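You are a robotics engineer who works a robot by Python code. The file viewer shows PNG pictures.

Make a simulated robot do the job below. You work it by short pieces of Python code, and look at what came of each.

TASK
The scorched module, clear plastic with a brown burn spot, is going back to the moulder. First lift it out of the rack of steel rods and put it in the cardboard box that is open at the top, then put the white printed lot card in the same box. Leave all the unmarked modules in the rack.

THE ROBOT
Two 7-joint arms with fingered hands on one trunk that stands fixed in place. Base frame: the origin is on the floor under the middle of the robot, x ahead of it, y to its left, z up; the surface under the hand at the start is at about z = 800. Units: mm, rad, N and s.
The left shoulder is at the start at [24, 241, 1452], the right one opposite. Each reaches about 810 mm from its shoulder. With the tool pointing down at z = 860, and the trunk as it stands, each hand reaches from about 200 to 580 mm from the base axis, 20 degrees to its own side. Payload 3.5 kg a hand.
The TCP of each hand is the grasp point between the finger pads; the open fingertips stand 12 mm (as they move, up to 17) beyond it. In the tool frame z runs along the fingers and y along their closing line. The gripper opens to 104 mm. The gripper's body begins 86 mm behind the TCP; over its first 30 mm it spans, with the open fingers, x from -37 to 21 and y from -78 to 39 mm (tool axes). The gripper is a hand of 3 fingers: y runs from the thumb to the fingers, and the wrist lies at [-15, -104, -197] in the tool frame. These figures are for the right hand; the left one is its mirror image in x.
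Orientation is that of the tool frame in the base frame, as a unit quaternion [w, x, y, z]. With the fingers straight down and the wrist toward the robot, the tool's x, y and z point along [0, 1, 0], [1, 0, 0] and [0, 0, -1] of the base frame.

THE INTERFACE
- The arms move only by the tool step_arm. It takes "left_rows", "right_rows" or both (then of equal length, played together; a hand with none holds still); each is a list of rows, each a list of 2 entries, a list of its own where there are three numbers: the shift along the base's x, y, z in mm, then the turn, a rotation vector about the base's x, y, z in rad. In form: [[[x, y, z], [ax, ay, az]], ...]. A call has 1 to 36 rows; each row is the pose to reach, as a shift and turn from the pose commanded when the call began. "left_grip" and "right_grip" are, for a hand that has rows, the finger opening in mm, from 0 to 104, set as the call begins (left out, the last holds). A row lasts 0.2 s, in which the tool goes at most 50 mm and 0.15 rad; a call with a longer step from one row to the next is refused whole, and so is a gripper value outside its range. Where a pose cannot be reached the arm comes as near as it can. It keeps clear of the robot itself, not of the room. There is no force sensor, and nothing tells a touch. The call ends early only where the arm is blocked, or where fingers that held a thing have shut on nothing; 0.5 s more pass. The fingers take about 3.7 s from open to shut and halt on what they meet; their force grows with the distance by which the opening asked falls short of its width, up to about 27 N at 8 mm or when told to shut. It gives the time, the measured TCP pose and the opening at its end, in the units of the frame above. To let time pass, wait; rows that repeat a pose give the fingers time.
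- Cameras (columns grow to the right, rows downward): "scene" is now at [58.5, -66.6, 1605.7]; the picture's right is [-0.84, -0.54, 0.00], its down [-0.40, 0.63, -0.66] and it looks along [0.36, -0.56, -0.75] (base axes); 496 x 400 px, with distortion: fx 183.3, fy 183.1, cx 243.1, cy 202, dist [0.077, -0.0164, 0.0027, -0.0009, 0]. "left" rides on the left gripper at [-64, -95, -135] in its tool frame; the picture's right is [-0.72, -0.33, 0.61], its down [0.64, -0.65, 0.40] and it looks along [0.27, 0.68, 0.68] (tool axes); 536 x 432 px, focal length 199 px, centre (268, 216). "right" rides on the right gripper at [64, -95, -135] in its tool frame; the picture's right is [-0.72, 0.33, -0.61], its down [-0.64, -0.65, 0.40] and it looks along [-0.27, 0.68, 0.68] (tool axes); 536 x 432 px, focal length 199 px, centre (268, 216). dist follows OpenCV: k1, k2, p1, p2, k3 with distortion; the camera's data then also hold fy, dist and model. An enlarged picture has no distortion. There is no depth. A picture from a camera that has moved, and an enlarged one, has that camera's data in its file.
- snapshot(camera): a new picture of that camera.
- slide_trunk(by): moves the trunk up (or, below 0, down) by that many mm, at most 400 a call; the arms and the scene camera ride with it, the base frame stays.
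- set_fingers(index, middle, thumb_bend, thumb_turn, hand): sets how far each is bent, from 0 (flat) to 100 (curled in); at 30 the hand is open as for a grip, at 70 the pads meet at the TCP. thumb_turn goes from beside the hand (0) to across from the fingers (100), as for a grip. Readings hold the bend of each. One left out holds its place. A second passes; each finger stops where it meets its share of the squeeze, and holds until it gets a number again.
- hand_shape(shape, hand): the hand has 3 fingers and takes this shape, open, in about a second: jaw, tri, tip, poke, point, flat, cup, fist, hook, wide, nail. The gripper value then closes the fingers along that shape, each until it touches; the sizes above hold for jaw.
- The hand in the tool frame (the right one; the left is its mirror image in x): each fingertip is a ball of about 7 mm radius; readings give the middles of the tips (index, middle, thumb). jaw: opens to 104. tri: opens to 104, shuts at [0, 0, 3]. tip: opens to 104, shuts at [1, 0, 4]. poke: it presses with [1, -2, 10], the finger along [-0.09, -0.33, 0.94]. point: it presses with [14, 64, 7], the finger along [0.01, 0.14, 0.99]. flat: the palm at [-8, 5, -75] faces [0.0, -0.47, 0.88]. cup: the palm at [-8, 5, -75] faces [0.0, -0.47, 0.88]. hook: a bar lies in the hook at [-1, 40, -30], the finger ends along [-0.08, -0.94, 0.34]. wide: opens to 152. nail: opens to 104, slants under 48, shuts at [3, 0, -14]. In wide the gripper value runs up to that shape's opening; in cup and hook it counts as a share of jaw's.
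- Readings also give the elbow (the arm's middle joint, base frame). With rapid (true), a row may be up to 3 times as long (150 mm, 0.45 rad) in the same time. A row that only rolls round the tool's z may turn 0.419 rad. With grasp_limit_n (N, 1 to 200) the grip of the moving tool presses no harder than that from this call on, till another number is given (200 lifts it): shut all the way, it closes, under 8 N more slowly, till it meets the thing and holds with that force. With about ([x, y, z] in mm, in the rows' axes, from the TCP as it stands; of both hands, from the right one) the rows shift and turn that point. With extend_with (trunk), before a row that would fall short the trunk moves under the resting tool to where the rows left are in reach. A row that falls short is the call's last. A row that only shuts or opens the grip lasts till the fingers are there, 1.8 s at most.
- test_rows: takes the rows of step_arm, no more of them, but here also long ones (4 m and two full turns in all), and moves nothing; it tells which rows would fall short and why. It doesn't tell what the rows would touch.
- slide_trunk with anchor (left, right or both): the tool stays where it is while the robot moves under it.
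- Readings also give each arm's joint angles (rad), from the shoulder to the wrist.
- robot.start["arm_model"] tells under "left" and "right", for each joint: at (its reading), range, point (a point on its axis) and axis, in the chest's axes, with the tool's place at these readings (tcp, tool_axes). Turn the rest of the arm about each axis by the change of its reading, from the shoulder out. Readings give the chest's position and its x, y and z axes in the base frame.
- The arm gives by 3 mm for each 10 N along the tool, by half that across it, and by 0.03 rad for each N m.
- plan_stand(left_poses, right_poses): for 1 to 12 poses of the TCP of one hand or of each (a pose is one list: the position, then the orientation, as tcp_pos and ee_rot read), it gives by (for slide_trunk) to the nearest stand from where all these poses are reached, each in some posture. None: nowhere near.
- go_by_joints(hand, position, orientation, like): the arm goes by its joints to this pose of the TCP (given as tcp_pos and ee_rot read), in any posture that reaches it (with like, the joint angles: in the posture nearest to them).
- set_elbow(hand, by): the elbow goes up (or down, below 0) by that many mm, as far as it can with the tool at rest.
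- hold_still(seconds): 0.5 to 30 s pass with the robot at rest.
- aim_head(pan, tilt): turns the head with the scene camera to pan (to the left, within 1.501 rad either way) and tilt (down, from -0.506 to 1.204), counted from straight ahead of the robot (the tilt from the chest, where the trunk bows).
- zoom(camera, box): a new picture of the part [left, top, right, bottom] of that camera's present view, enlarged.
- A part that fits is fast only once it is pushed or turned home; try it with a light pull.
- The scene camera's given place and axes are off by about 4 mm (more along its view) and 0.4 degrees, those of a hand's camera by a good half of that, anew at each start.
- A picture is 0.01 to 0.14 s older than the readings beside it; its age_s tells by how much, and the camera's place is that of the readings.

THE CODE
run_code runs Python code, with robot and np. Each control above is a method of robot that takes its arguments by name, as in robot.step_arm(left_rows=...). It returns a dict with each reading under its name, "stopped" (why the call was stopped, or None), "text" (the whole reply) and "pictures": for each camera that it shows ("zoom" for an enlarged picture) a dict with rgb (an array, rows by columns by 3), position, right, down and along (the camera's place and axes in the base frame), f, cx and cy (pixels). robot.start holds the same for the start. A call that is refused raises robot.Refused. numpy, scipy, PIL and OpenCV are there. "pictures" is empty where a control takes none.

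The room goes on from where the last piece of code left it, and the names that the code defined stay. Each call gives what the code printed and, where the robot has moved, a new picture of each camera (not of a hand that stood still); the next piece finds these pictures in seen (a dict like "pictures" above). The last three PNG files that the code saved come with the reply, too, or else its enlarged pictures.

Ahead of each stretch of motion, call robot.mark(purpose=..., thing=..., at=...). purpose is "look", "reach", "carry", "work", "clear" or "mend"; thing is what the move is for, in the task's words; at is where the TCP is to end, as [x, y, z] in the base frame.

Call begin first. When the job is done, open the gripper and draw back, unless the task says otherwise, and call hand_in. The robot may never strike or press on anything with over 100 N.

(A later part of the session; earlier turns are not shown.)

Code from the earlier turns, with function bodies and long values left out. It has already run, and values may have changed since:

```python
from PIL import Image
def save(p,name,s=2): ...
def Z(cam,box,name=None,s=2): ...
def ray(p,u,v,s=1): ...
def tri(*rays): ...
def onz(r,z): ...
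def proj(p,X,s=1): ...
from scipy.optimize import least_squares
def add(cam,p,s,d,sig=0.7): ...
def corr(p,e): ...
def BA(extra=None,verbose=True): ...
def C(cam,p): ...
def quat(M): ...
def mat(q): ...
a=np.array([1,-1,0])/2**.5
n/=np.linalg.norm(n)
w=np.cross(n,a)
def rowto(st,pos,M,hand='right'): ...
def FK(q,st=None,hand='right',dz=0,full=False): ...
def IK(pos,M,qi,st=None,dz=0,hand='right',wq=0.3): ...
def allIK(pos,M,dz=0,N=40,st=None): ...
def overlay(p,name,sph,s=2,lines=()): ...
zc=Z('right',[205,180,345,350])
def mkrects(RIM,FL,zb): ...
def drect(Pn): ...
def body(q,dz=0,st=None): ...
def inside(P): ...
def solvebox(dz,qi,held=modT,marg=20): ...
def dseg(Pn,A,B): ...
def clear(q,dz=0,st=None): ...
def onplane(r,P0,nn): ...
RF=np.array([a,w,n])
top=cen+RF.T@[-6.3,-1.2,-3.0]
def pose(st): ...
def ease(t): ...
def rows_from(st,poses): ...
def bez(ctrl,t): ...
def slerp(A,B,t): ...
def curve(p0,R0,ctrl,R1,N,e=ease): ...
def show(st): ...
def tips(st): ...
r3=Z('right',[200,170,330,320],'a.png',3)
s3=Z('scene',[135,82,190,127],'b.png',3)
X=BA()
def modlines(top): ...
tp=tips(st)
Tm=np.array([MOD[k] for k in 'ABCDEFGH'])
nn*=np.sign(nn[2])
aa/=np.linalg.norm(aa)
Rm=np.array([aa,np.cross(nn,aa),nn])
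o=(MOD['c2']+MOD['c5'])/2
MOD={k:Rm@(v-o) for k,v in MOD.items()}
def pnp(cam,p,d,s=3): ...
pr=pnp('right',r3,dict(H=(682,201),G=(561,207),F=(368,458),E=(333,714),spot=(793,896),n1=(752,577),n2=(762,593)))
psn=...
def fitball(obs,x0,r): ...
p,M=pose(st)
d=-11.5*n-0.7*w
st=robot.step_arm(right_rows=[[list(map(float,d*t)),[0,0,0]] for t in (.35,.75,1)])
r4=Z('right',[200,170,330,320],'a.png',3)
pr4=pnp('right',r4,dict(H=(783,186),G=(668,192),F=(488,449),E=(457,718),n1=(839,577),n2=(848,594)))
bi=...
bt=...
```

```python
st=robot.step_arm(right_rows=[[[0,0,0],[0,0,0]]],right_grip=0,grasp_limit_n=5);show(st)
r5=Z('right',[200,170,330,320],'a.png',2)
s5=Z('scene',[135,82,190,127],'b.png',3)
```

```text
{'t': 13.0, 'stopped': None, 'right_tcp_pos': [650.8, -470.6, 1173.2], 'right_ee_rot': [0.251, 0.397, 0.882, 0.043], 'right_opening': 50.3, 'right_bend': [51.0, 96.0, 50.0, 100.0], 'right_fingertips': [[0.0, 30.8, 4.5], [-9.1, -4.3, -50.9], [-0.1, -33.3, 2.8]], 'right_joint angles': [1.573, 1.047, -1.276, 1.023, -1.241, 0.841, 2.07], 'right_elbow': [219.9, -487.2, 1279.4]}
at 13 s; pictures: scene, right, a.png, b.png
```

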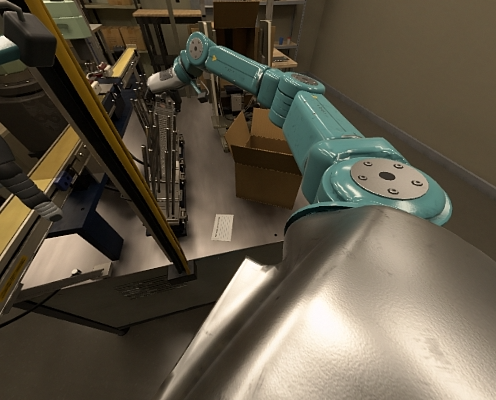

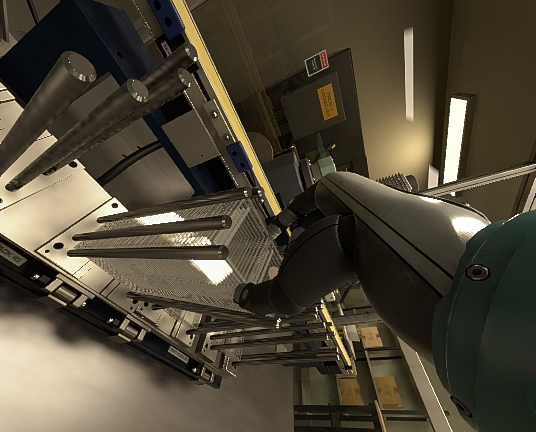

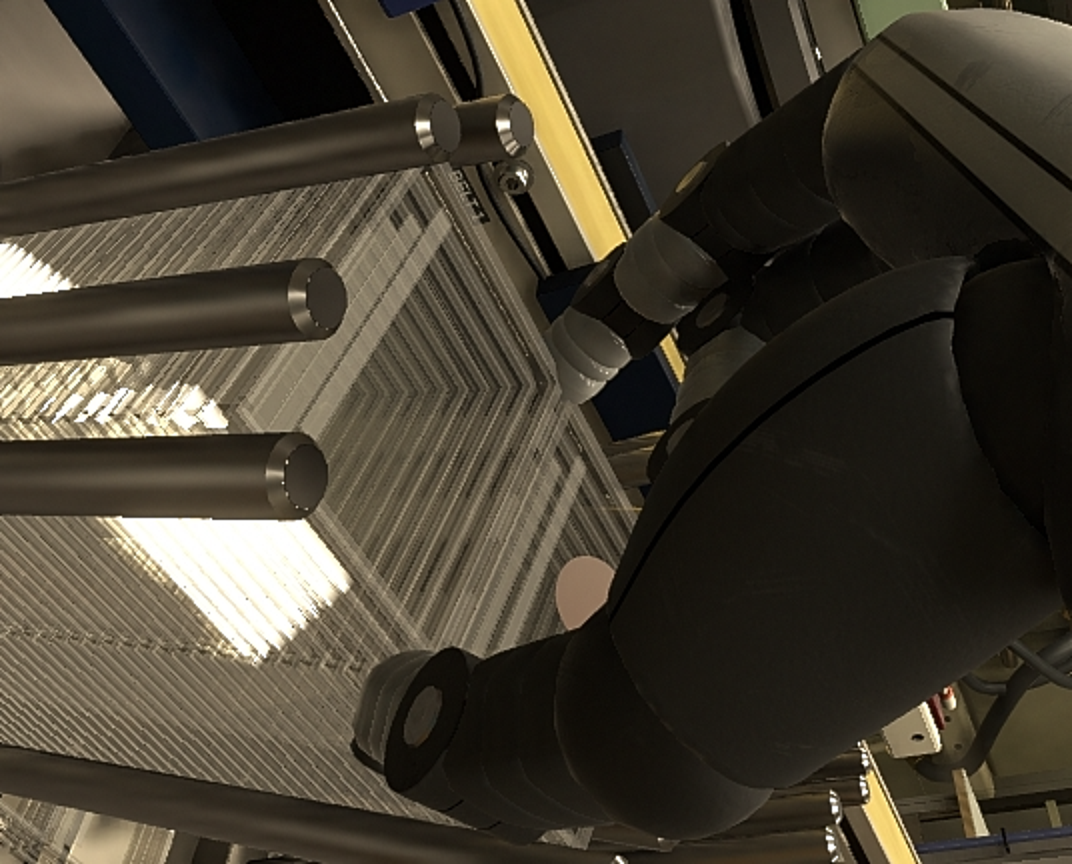

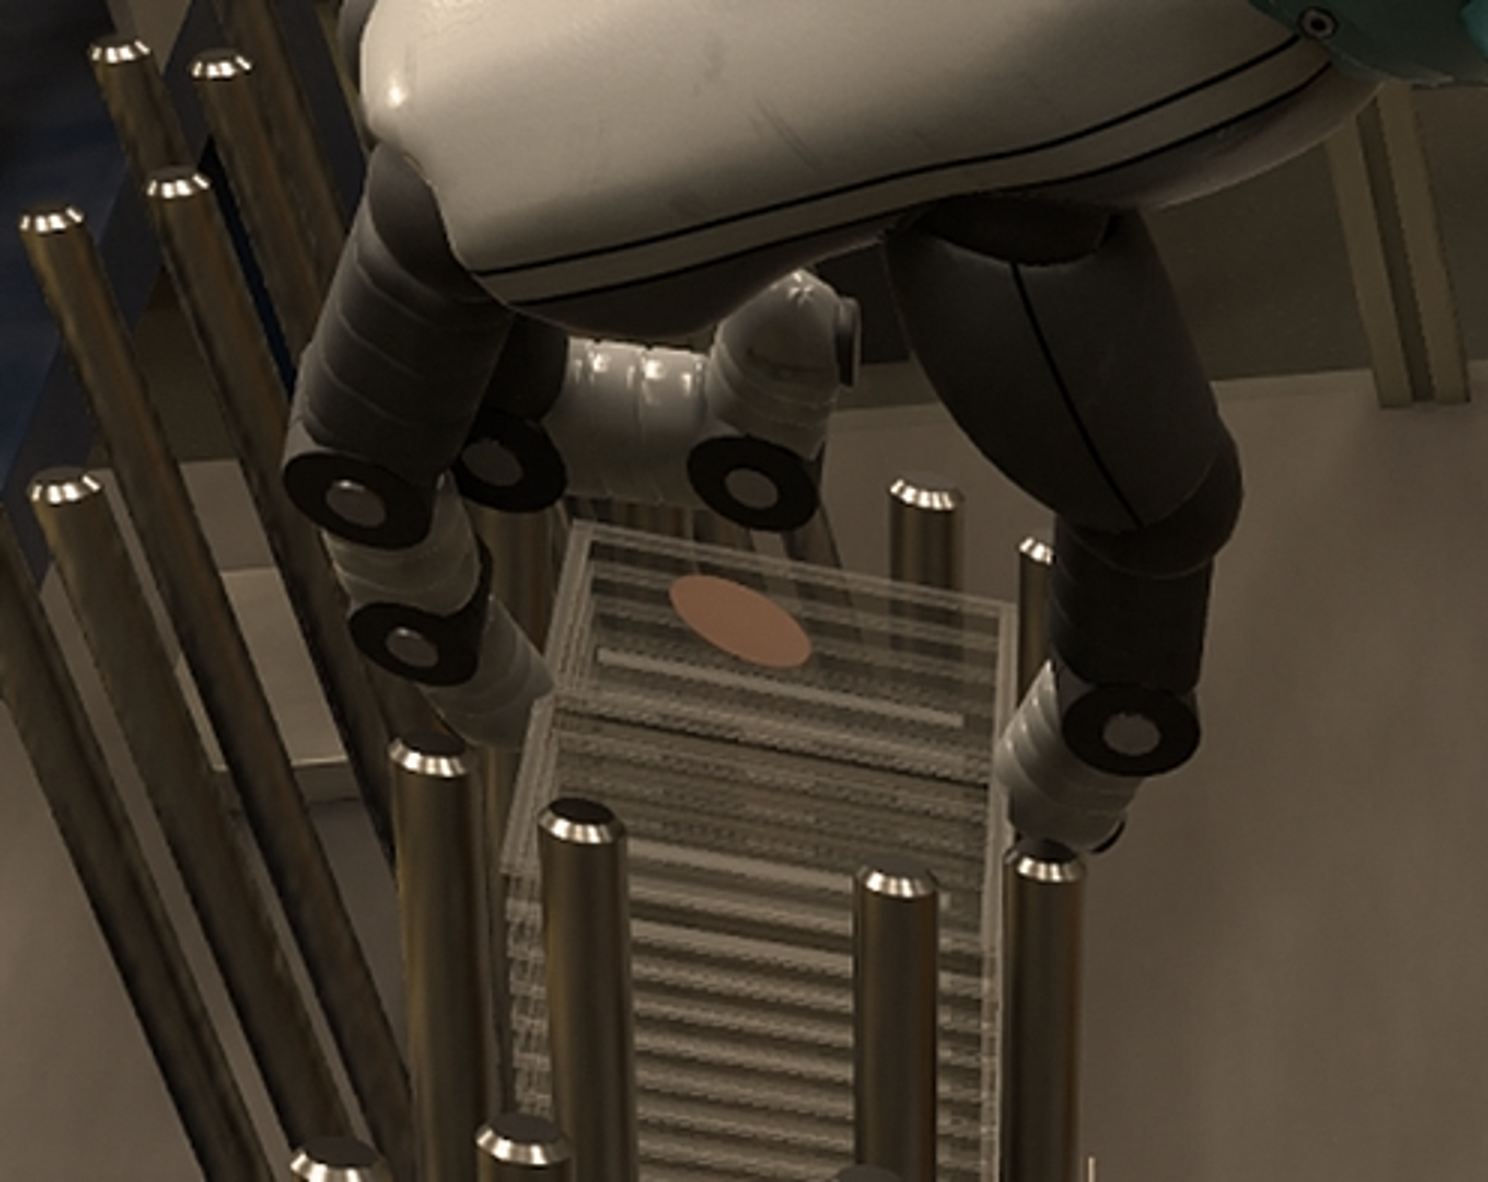

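```python
d=13*n
robot.mark(purpose='carry',thing='scorched module',at=[290,-690,830])
st=robot.step_arm(right_rows=[[list(map(float,d*t)),[0,0,0]] for t in (.15,.4,.7,1)]);show(st)
r6=Z('right',[200,170,330,320],'a.png',2)
s6=Z('scene',[135,82,190,127],'b.png',3)
b6=Z('scene',[215,100,315,215],'c.png',2)
```

```text
{'t': 14.6, 'stopped': 'stopped in row 4 (right hand): the held thing left the tool; the commanded pose is now the measured one', 'right_tcp_pos': [648.8, -473.3, 1185.8], 'right_ee_rot': [0.251, 0.397, 0.882, 0.043], 'right_opening': 34.9, 'right_bend': [59.0, 98.0, 56.0, 100.0], 'right_fingertips': [[0.1, 21.2, 3.0], [-9.3, -3.7, -54.7], [1.1, -22.8, 2.6]], 'right_joint angles': [1.599, 1.047, -1.272, 1.014, -1.248, 0.869, 2.075], 'right_elbow': [219.3, -486.1, 1282.4]}
at 15 s; pictures: scene, right, a.png, b.png, c.png
```

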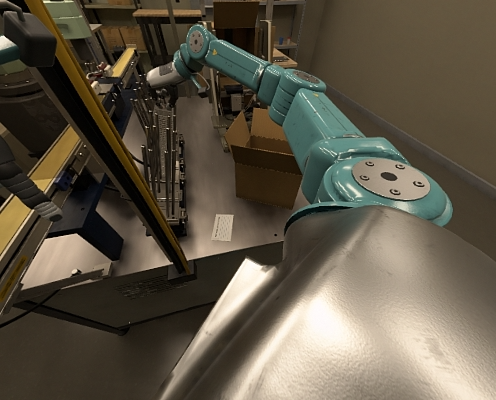

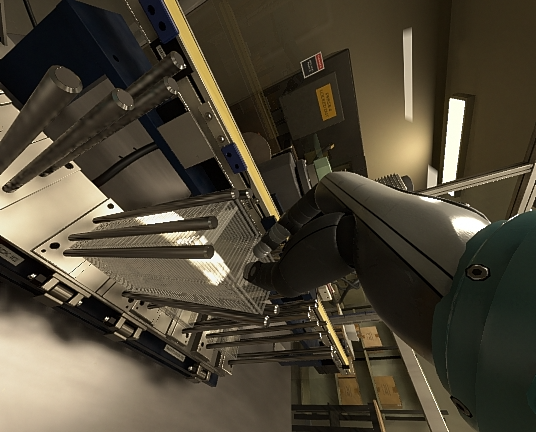

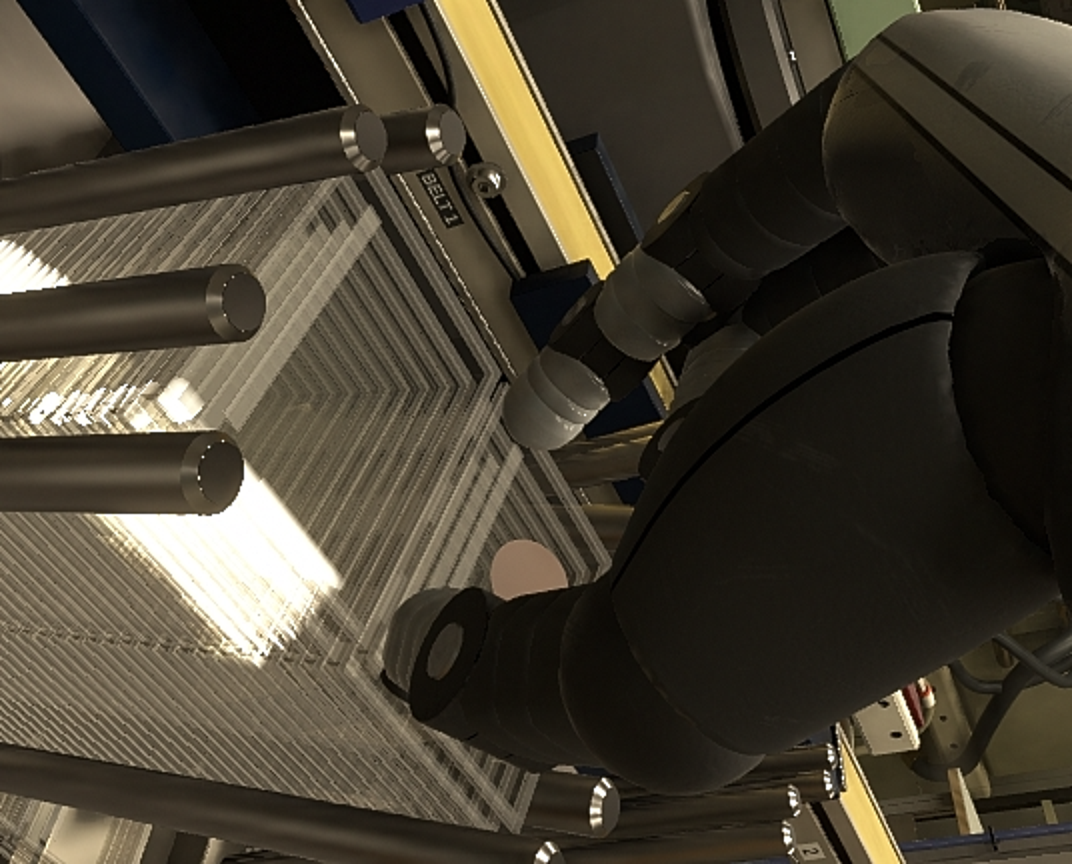

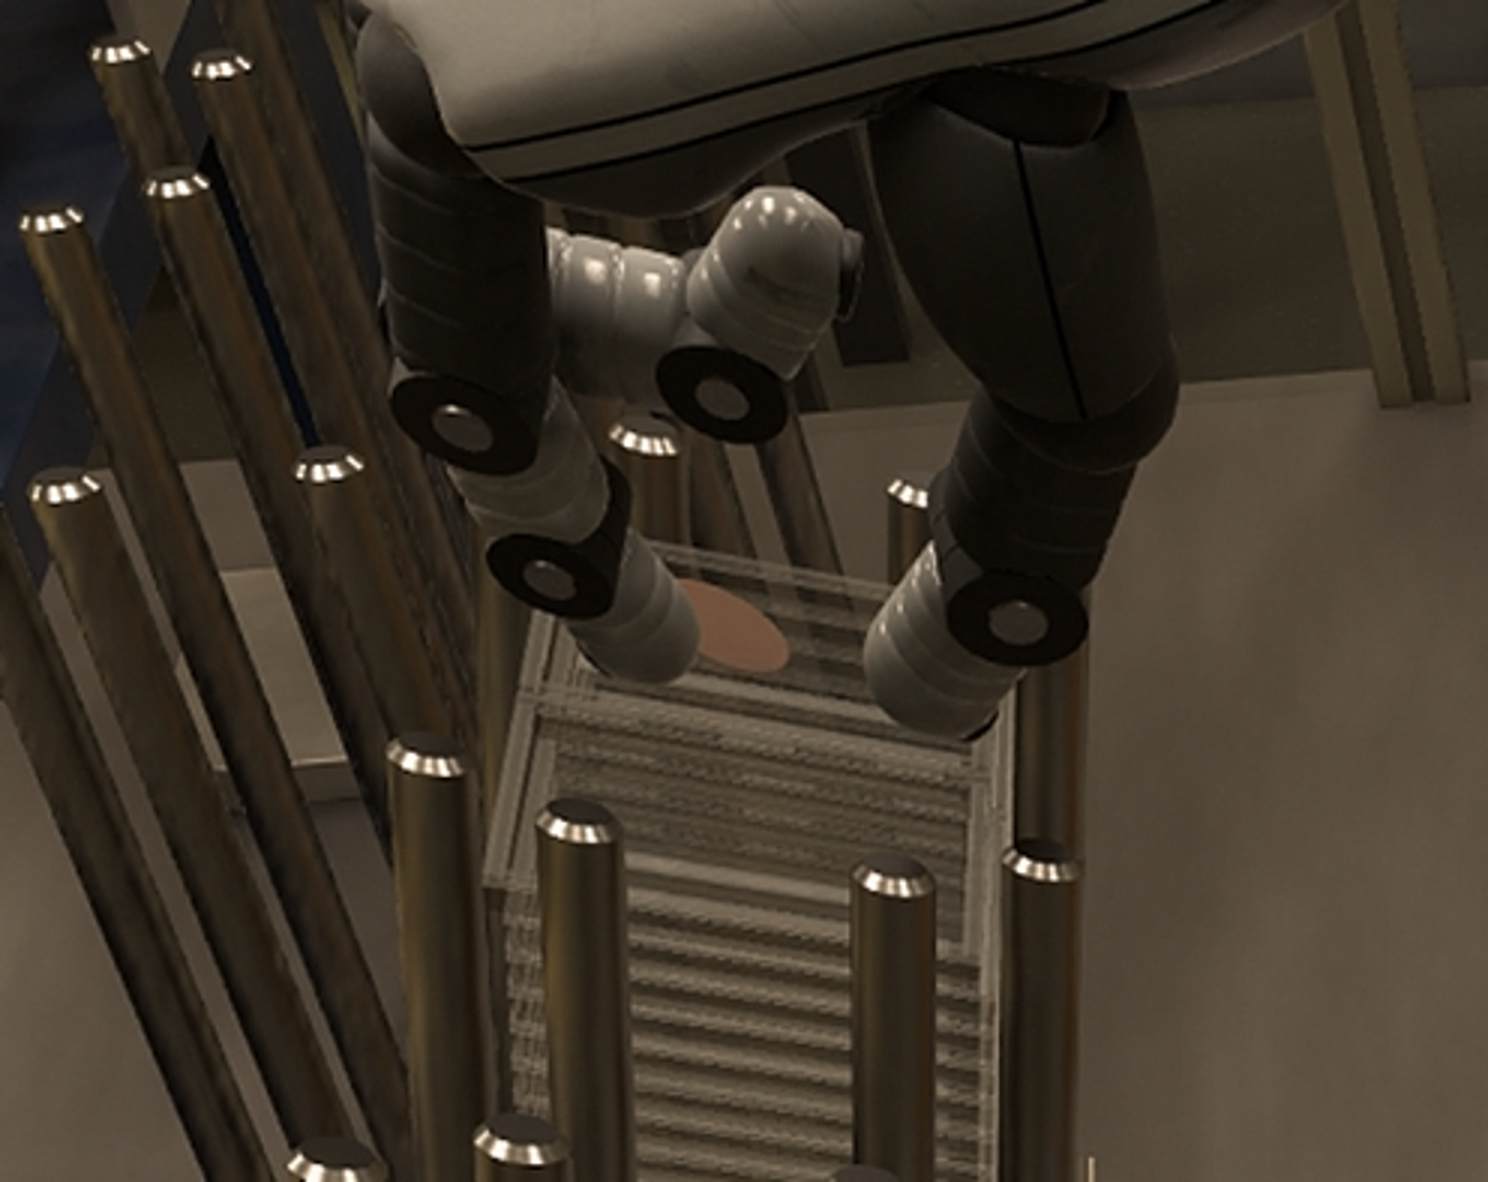

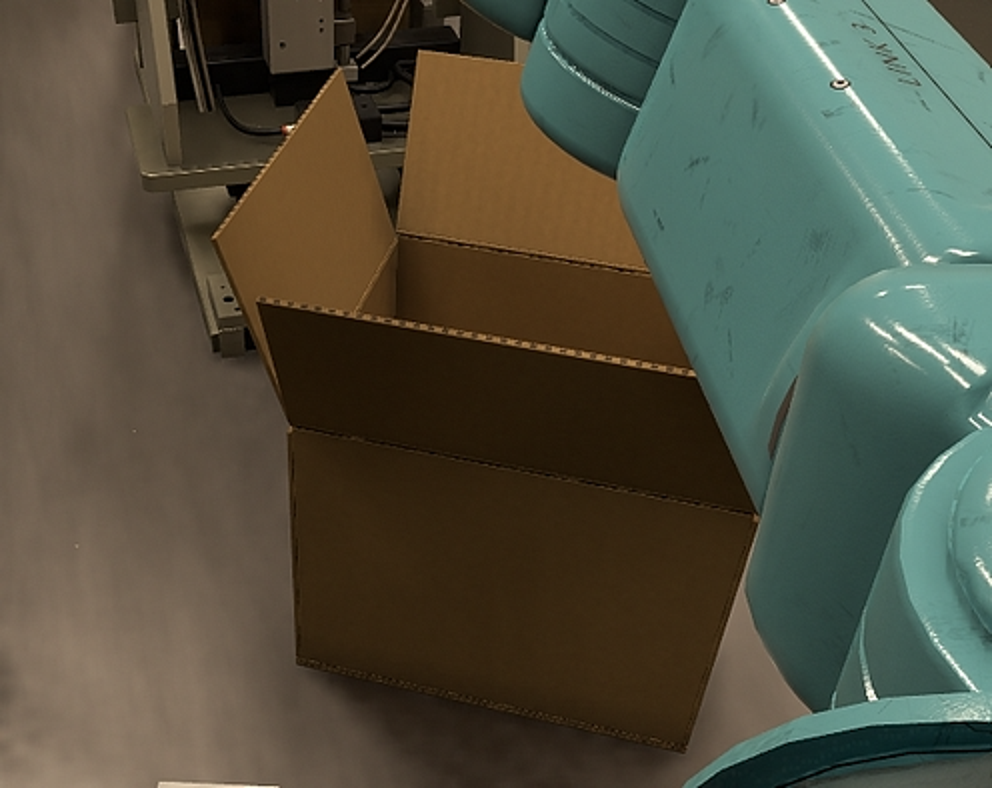

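```python
s7=Z('scene',[135,82,190,127],'c.png',3)
r7=Z('right',[200,170,330,320])
def crop(p,box,name,k=3,sph=(),lines=(),gain=1.6):
    q=dict(p);q['rgb']=np.clip(np.asarray(p['rgb']).astype(float)*gain,0,255)
    overlay(q,'tmp_.bmp',sph,3*k,lines)
    return Image.open('tmp_.bmp').crop([v*k for v in box])
def side(ims,name):
    o=Image.new('RGB',(sum(i.width for i in ims),max(i.height for i in ims)));x=0
    for i in ims:o.paste(i,(x,0));x+=i.width
    o.save(name)
def withrgb(p,q): d=dict(p);d['rgb']=q['rgb'];return d
sp=[(top+RF.T@[-.8,32.2,-1.5],6.8),(top+RF.T@[-.8,-33,-1.1],7.4)]
side([crop(withrgb(psn,s5),[360,560,640,840],'',3,sp,modlines(top)),crop(withrgb(psn,s5),[900,630,1180,910],'',3,sp,modlines(top))],'a.png')
side([crop(withrgb(pr4,r5),[740,400,1020,680],'',3,sp,modlines(top)),crop(withrgb(pr4,r5),[470,920,750,1200],'',3,sp,modlines(top))],'b.png')
```

```text
at 15 s; pictures: c.png, a.png, b.png
```

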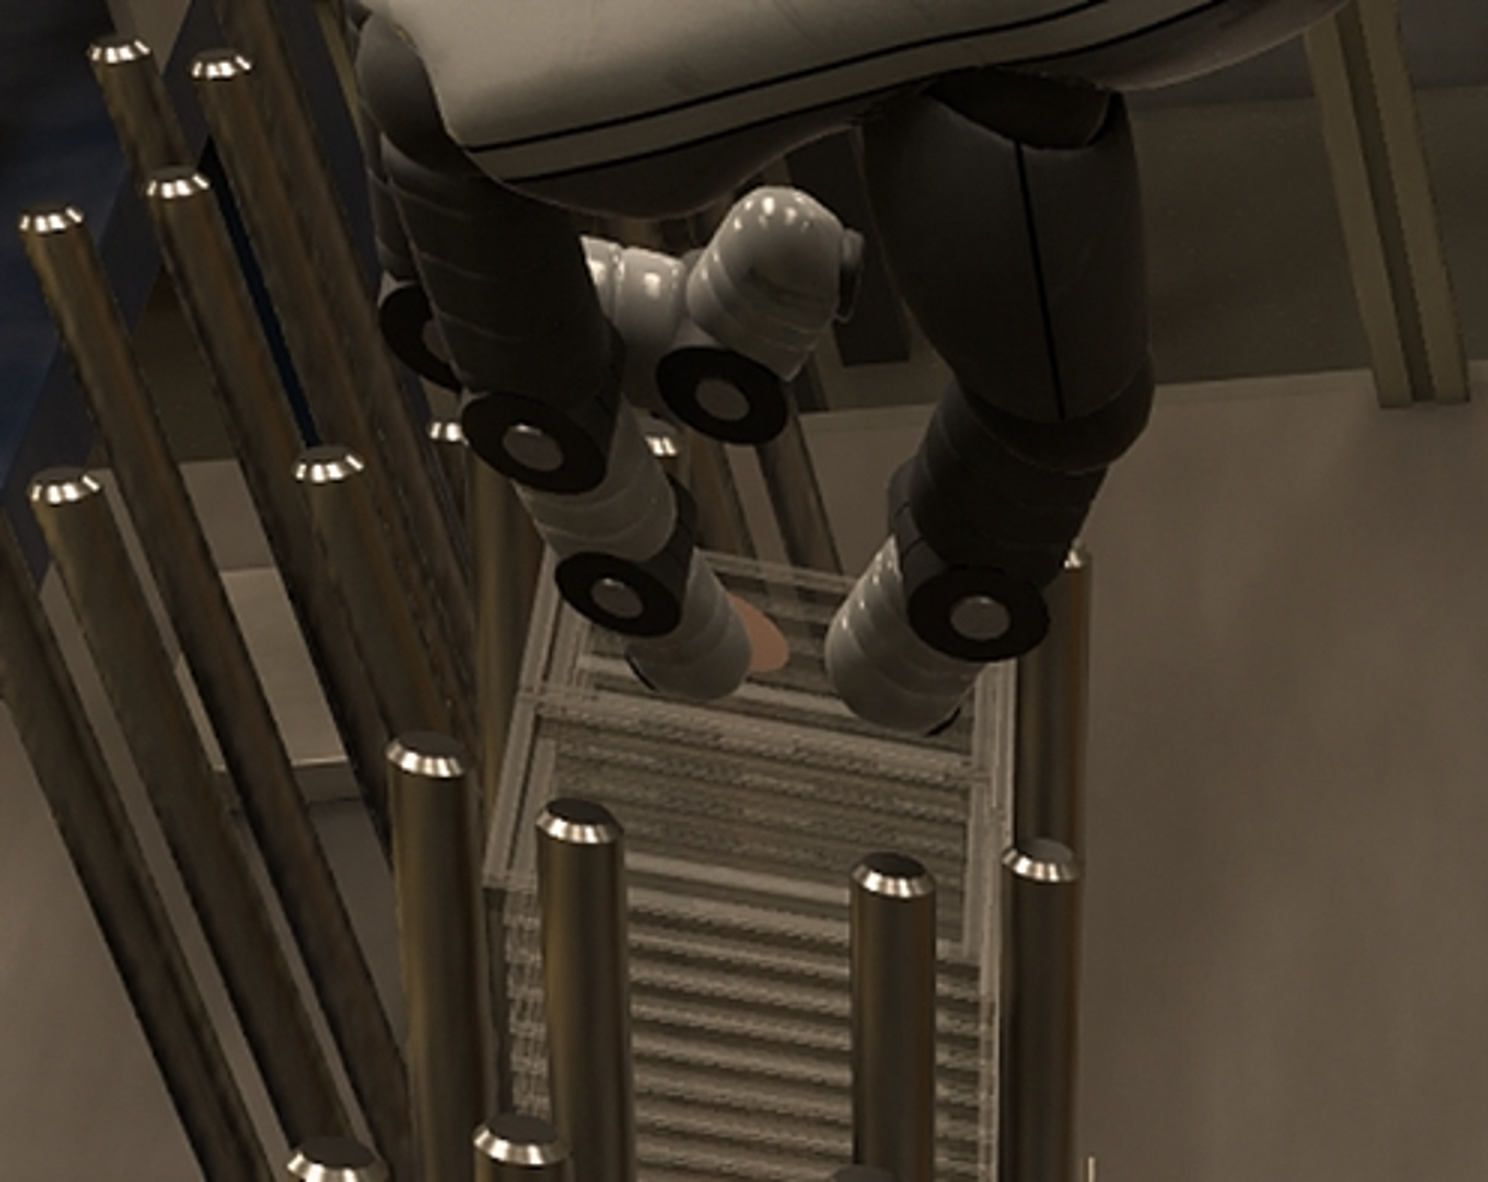

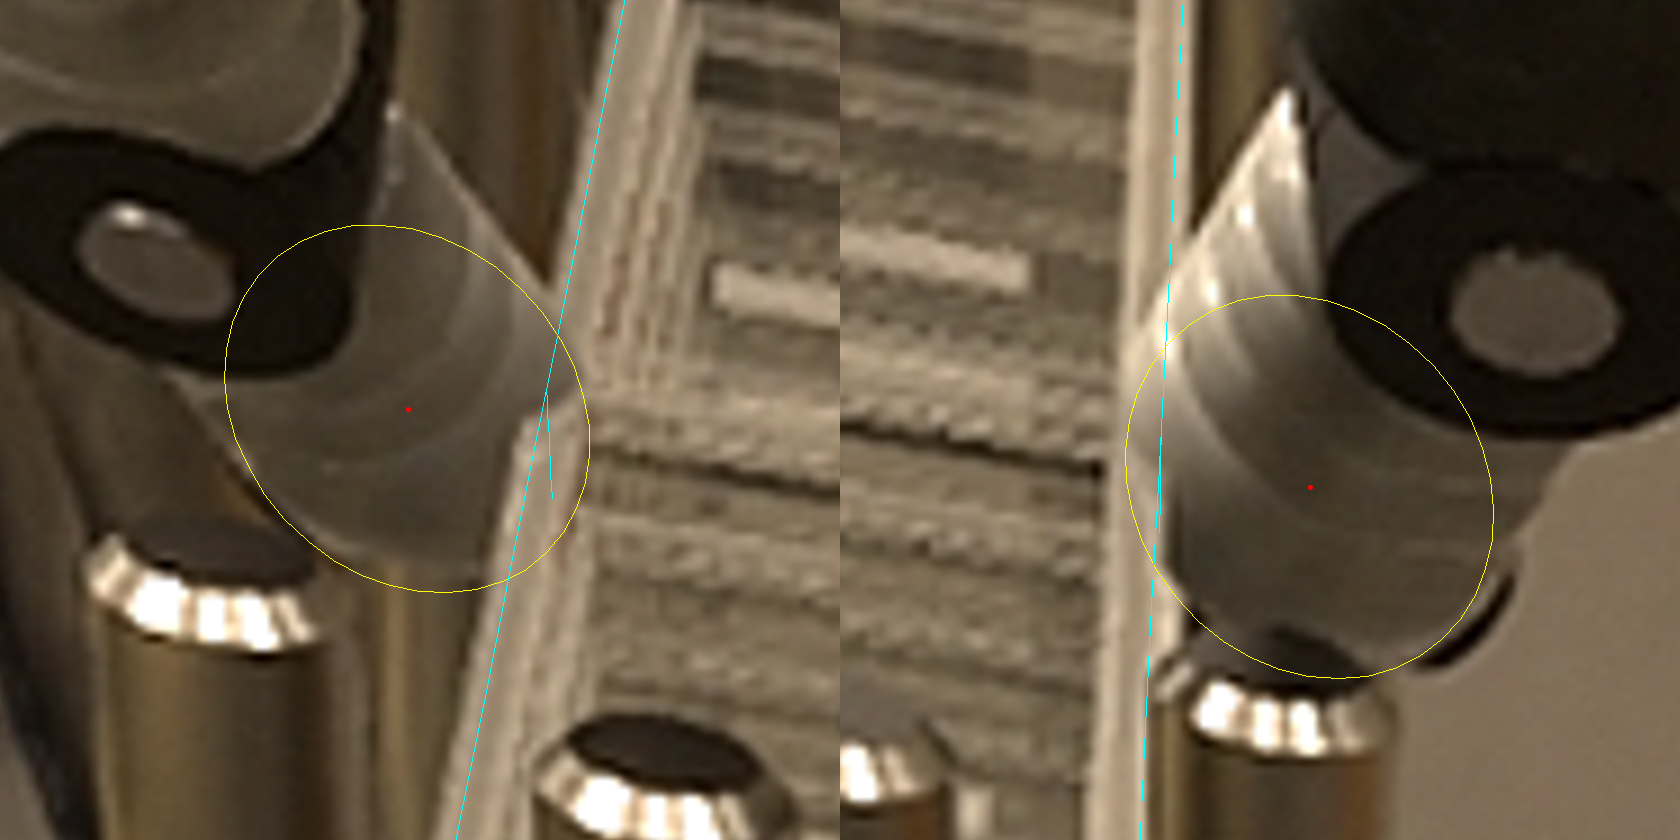

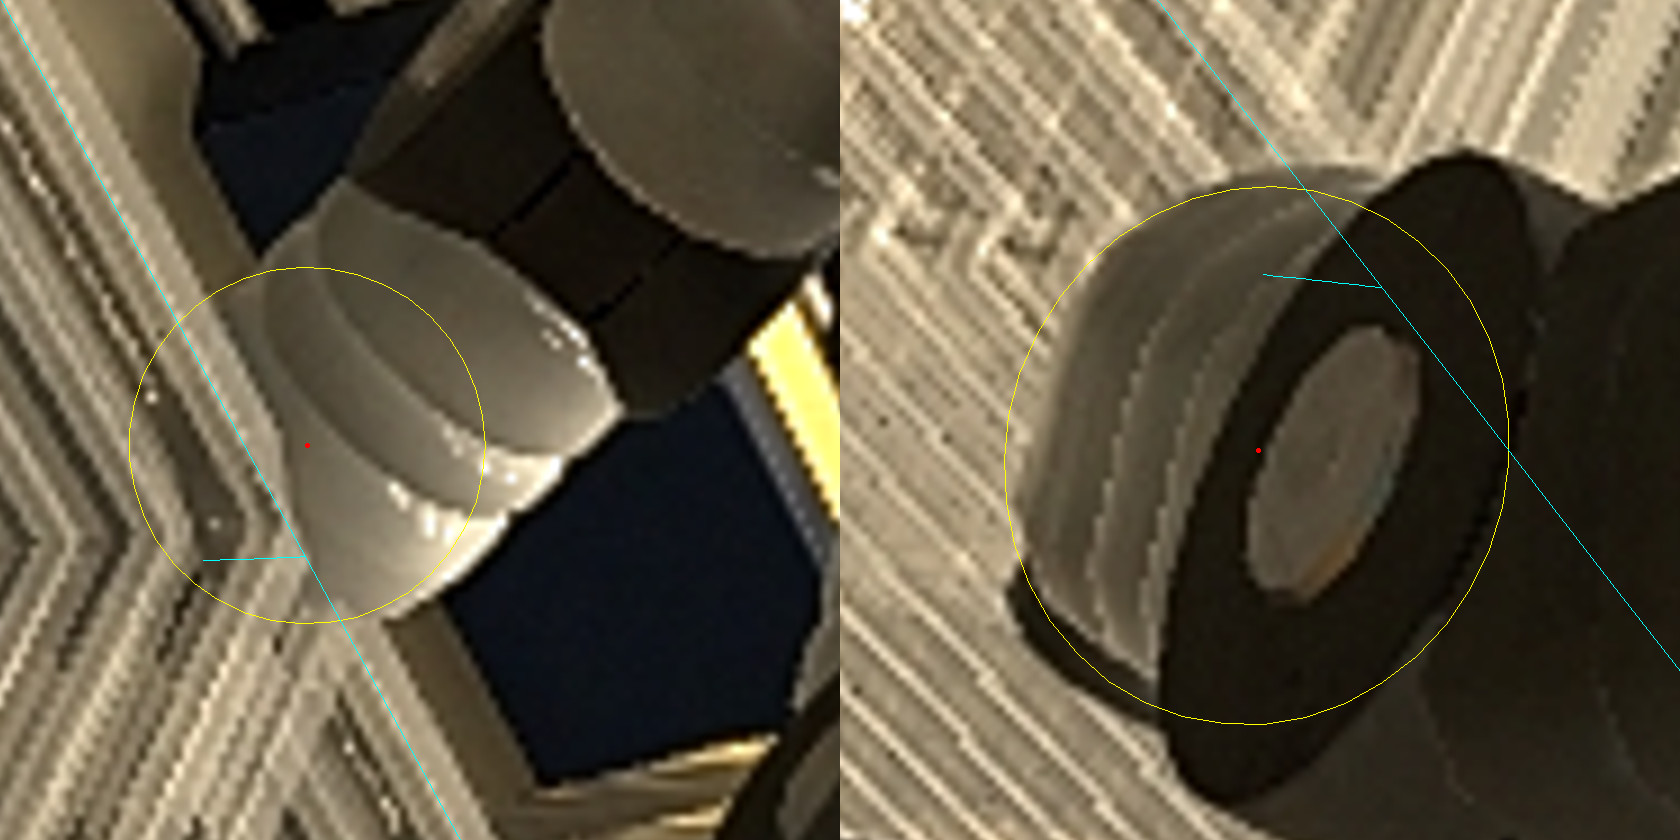

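```python
g2=np.array([650.9,-470.5,1173.2])-2.2*n+0.7*w+0.8*a
robot.mark(purpose='mend',thing='scorched module',at=list(map(float,g2)))
st=robot.step_arm(right_rows=[[[0,0,0],[0,0,0]]],right_grip=65);show(st)
if st['right_opening']>58:
    d=g2-pose(st)[0]
    st=robot.step_arm(right_rows=[[list(map(float,d*t)),[0,0,0]] for t in (.15,.5,.85,1)]);show(st)
r8=Z('right',[200,170,330,320],'a.png',3)
s8=Z('scene',[135,82,190,127],'b.png',3)
```

```text
{'t': 16.7, 'stopped': None, 'right_tcp_pos': [648.8, -473.3, 1185.7], 'right_ee_rot': [0.251, 0.397, 0.882, 0.043], 'right_opening': 66.7, 'right_bend': [45.0, 93.0, 43.0, 100.0], 'right_fingertips': [[-0.6, 39.9, 3.5], [-9.0, -4.7, -47.4], [-0.2, -41.1, 3.4]], 'right_joint angles': [1.599, 1.047, -1.272, 1.014, -1.248, 0.869, 2.075], 'right_elbow': [219.3, -486.1, 1282.4]}
{'t': 18.0, 'stopped': None, 'right_tcp_pos': [652.3, -470.3, 1170.7], 'right_ee_rot': [0.251, 0.397, 0.882, 0.043], 'right_opening': 67.0, 'right_bend': [45.0, 93.0, 43.0, 100.0], 'right_fingertips': [[-0.6, 39.9, 3.5], [-9.0, -4.7, -47.4], [-0.2, -41.1, 3.4]], 'right_joint angles': [1.567, 1.037, -1.271, 1.005, -1.239, 0.841, 2.059], 'right_elbow': [224.0, -482.7, 1276.1]}
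at 18 s; pictures: scene, right, a.png, b.png
```

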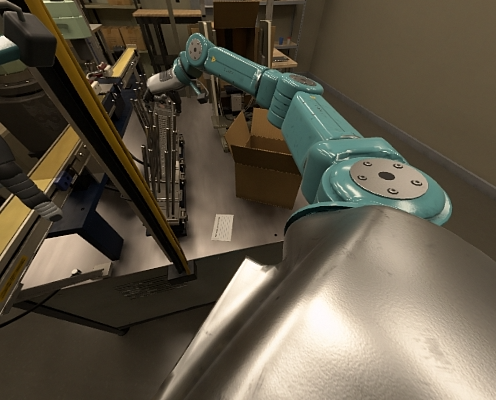

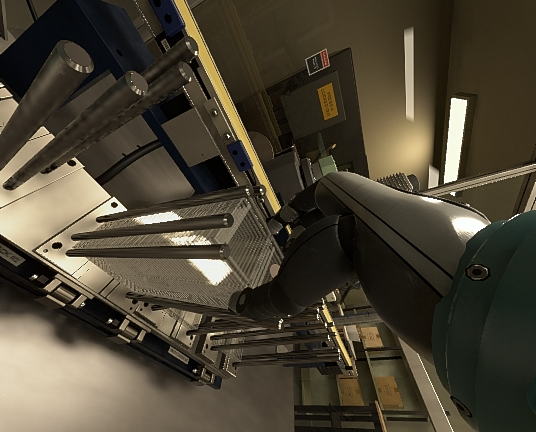

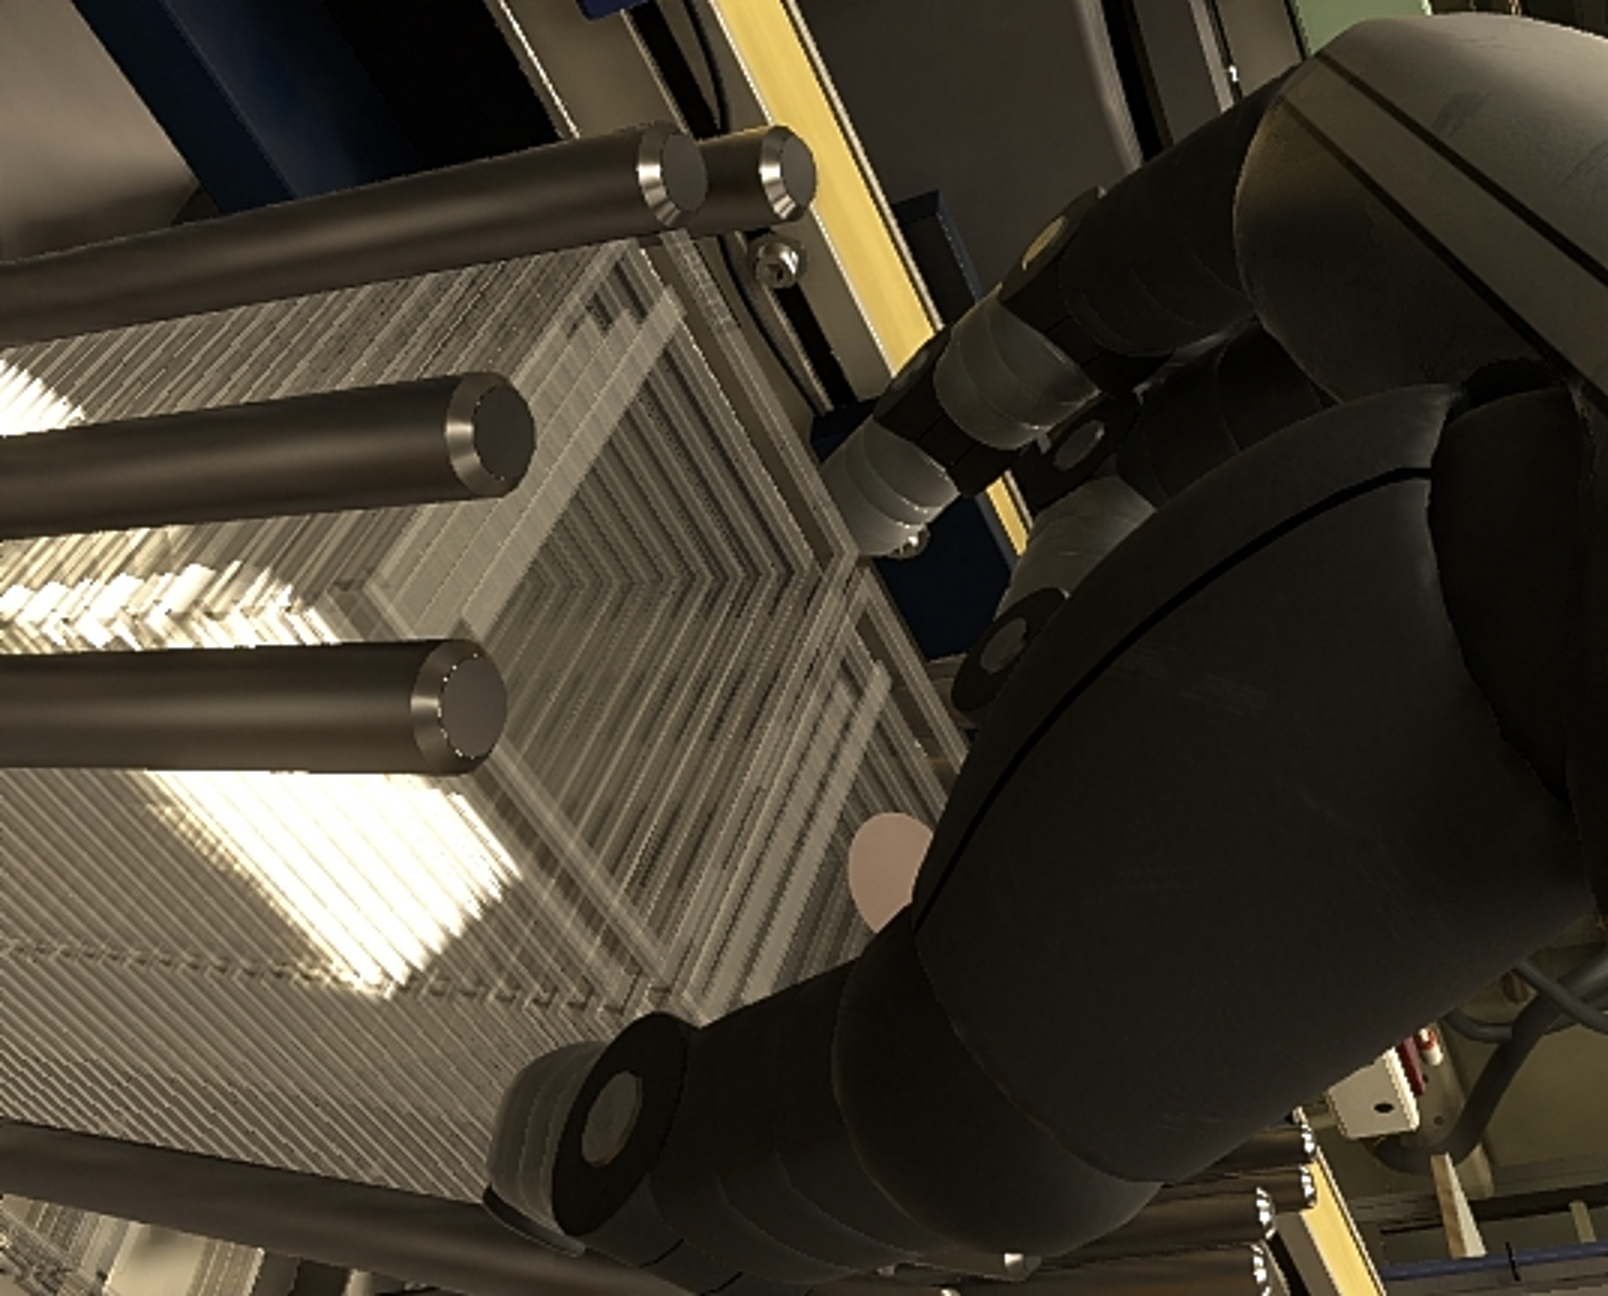

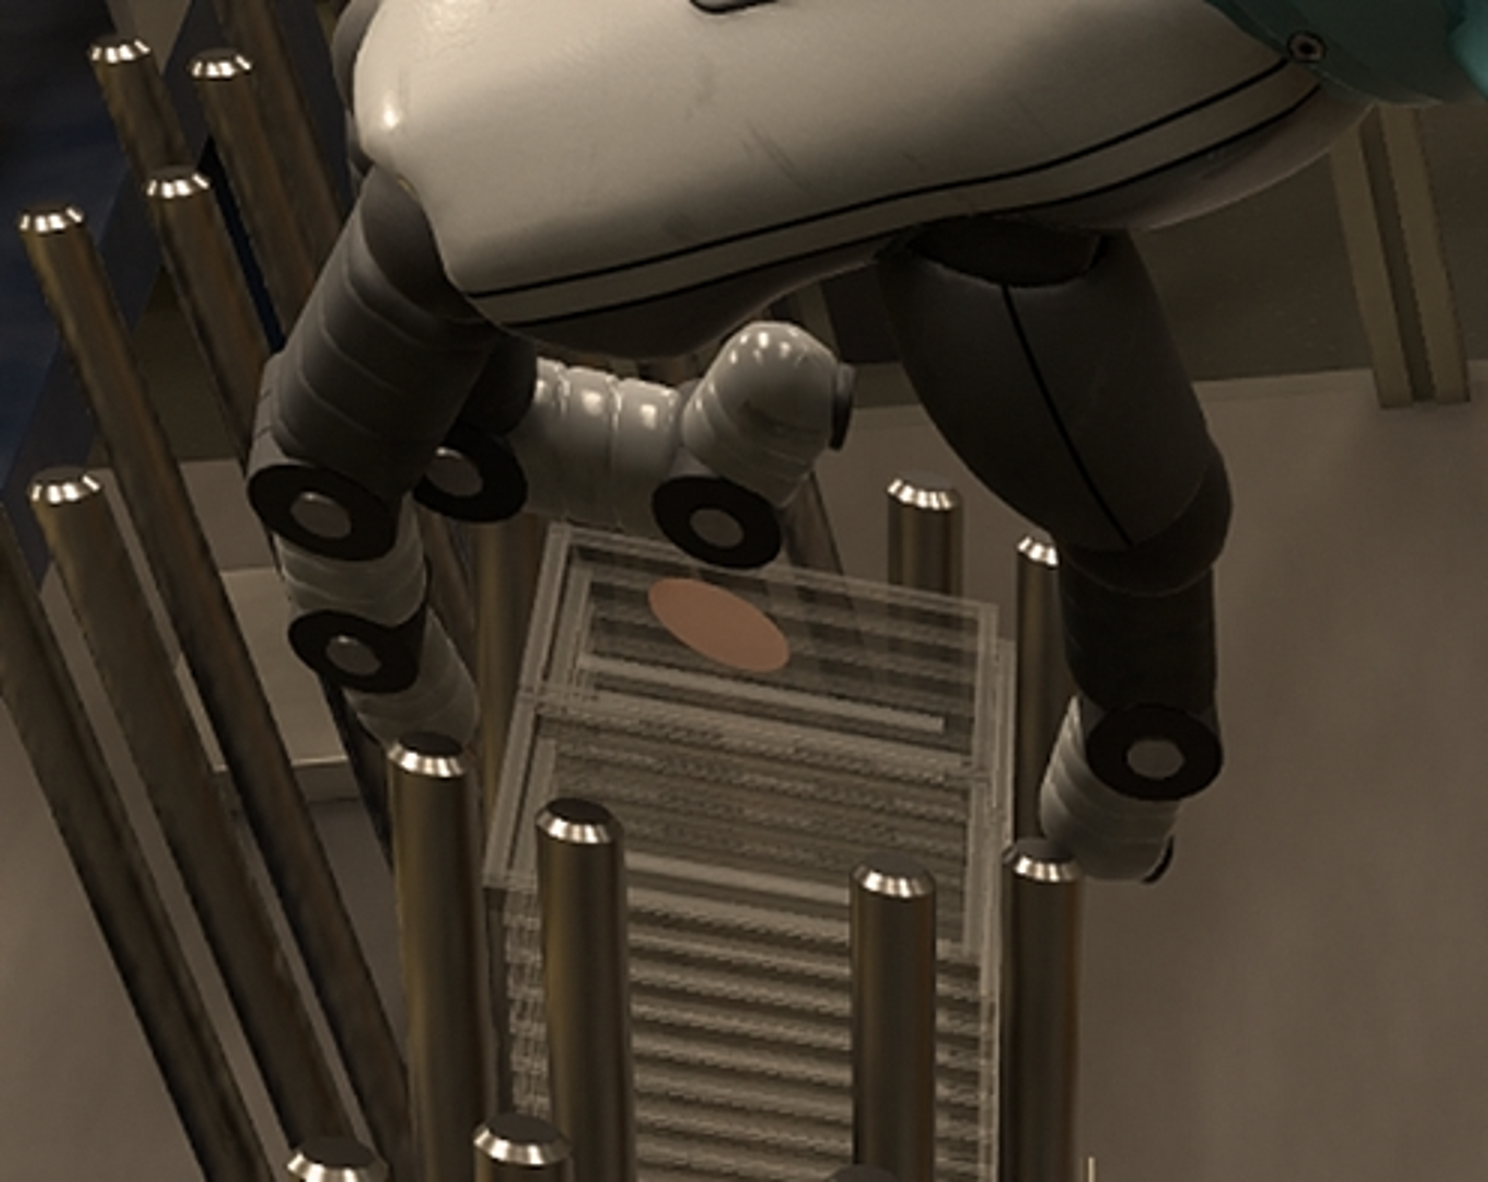

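```python
st=robot.step_arm(right_rows=[[[0,0,0],[0,0,0]]],right_grip=47,grasp_limit_n=5);show(st)
r9=Z('right',[200,170,330,320],'a.png',3)
s9=Z('scene',[135,82,190,127],'b.png',3)
```

```text
{'t': 19.3, 'stopped': None, 'right_tcp_pos': [652.3, -470.3, 1170.8], 'right_ee_rot': [0.251, 0.397, 0.882, 0.043], 'right_opening': 50.5, 'right_bend': [51.0, 96.0, 50.0, 100.0], 'right_fingertips': [[0.1, 32.1, 3.3], [-9.2, -3.1, -52.3], [-0.1, -34.6, 3.2]], 'right_joint angles': [1.567, 1.037, -1.272, 1.005, -1.239, 0.84, 2.059], 'right_elbow': [224.0, -482.7, 1276.1]}
at 19 s; pictures: scene, right, a.png, b.png
```

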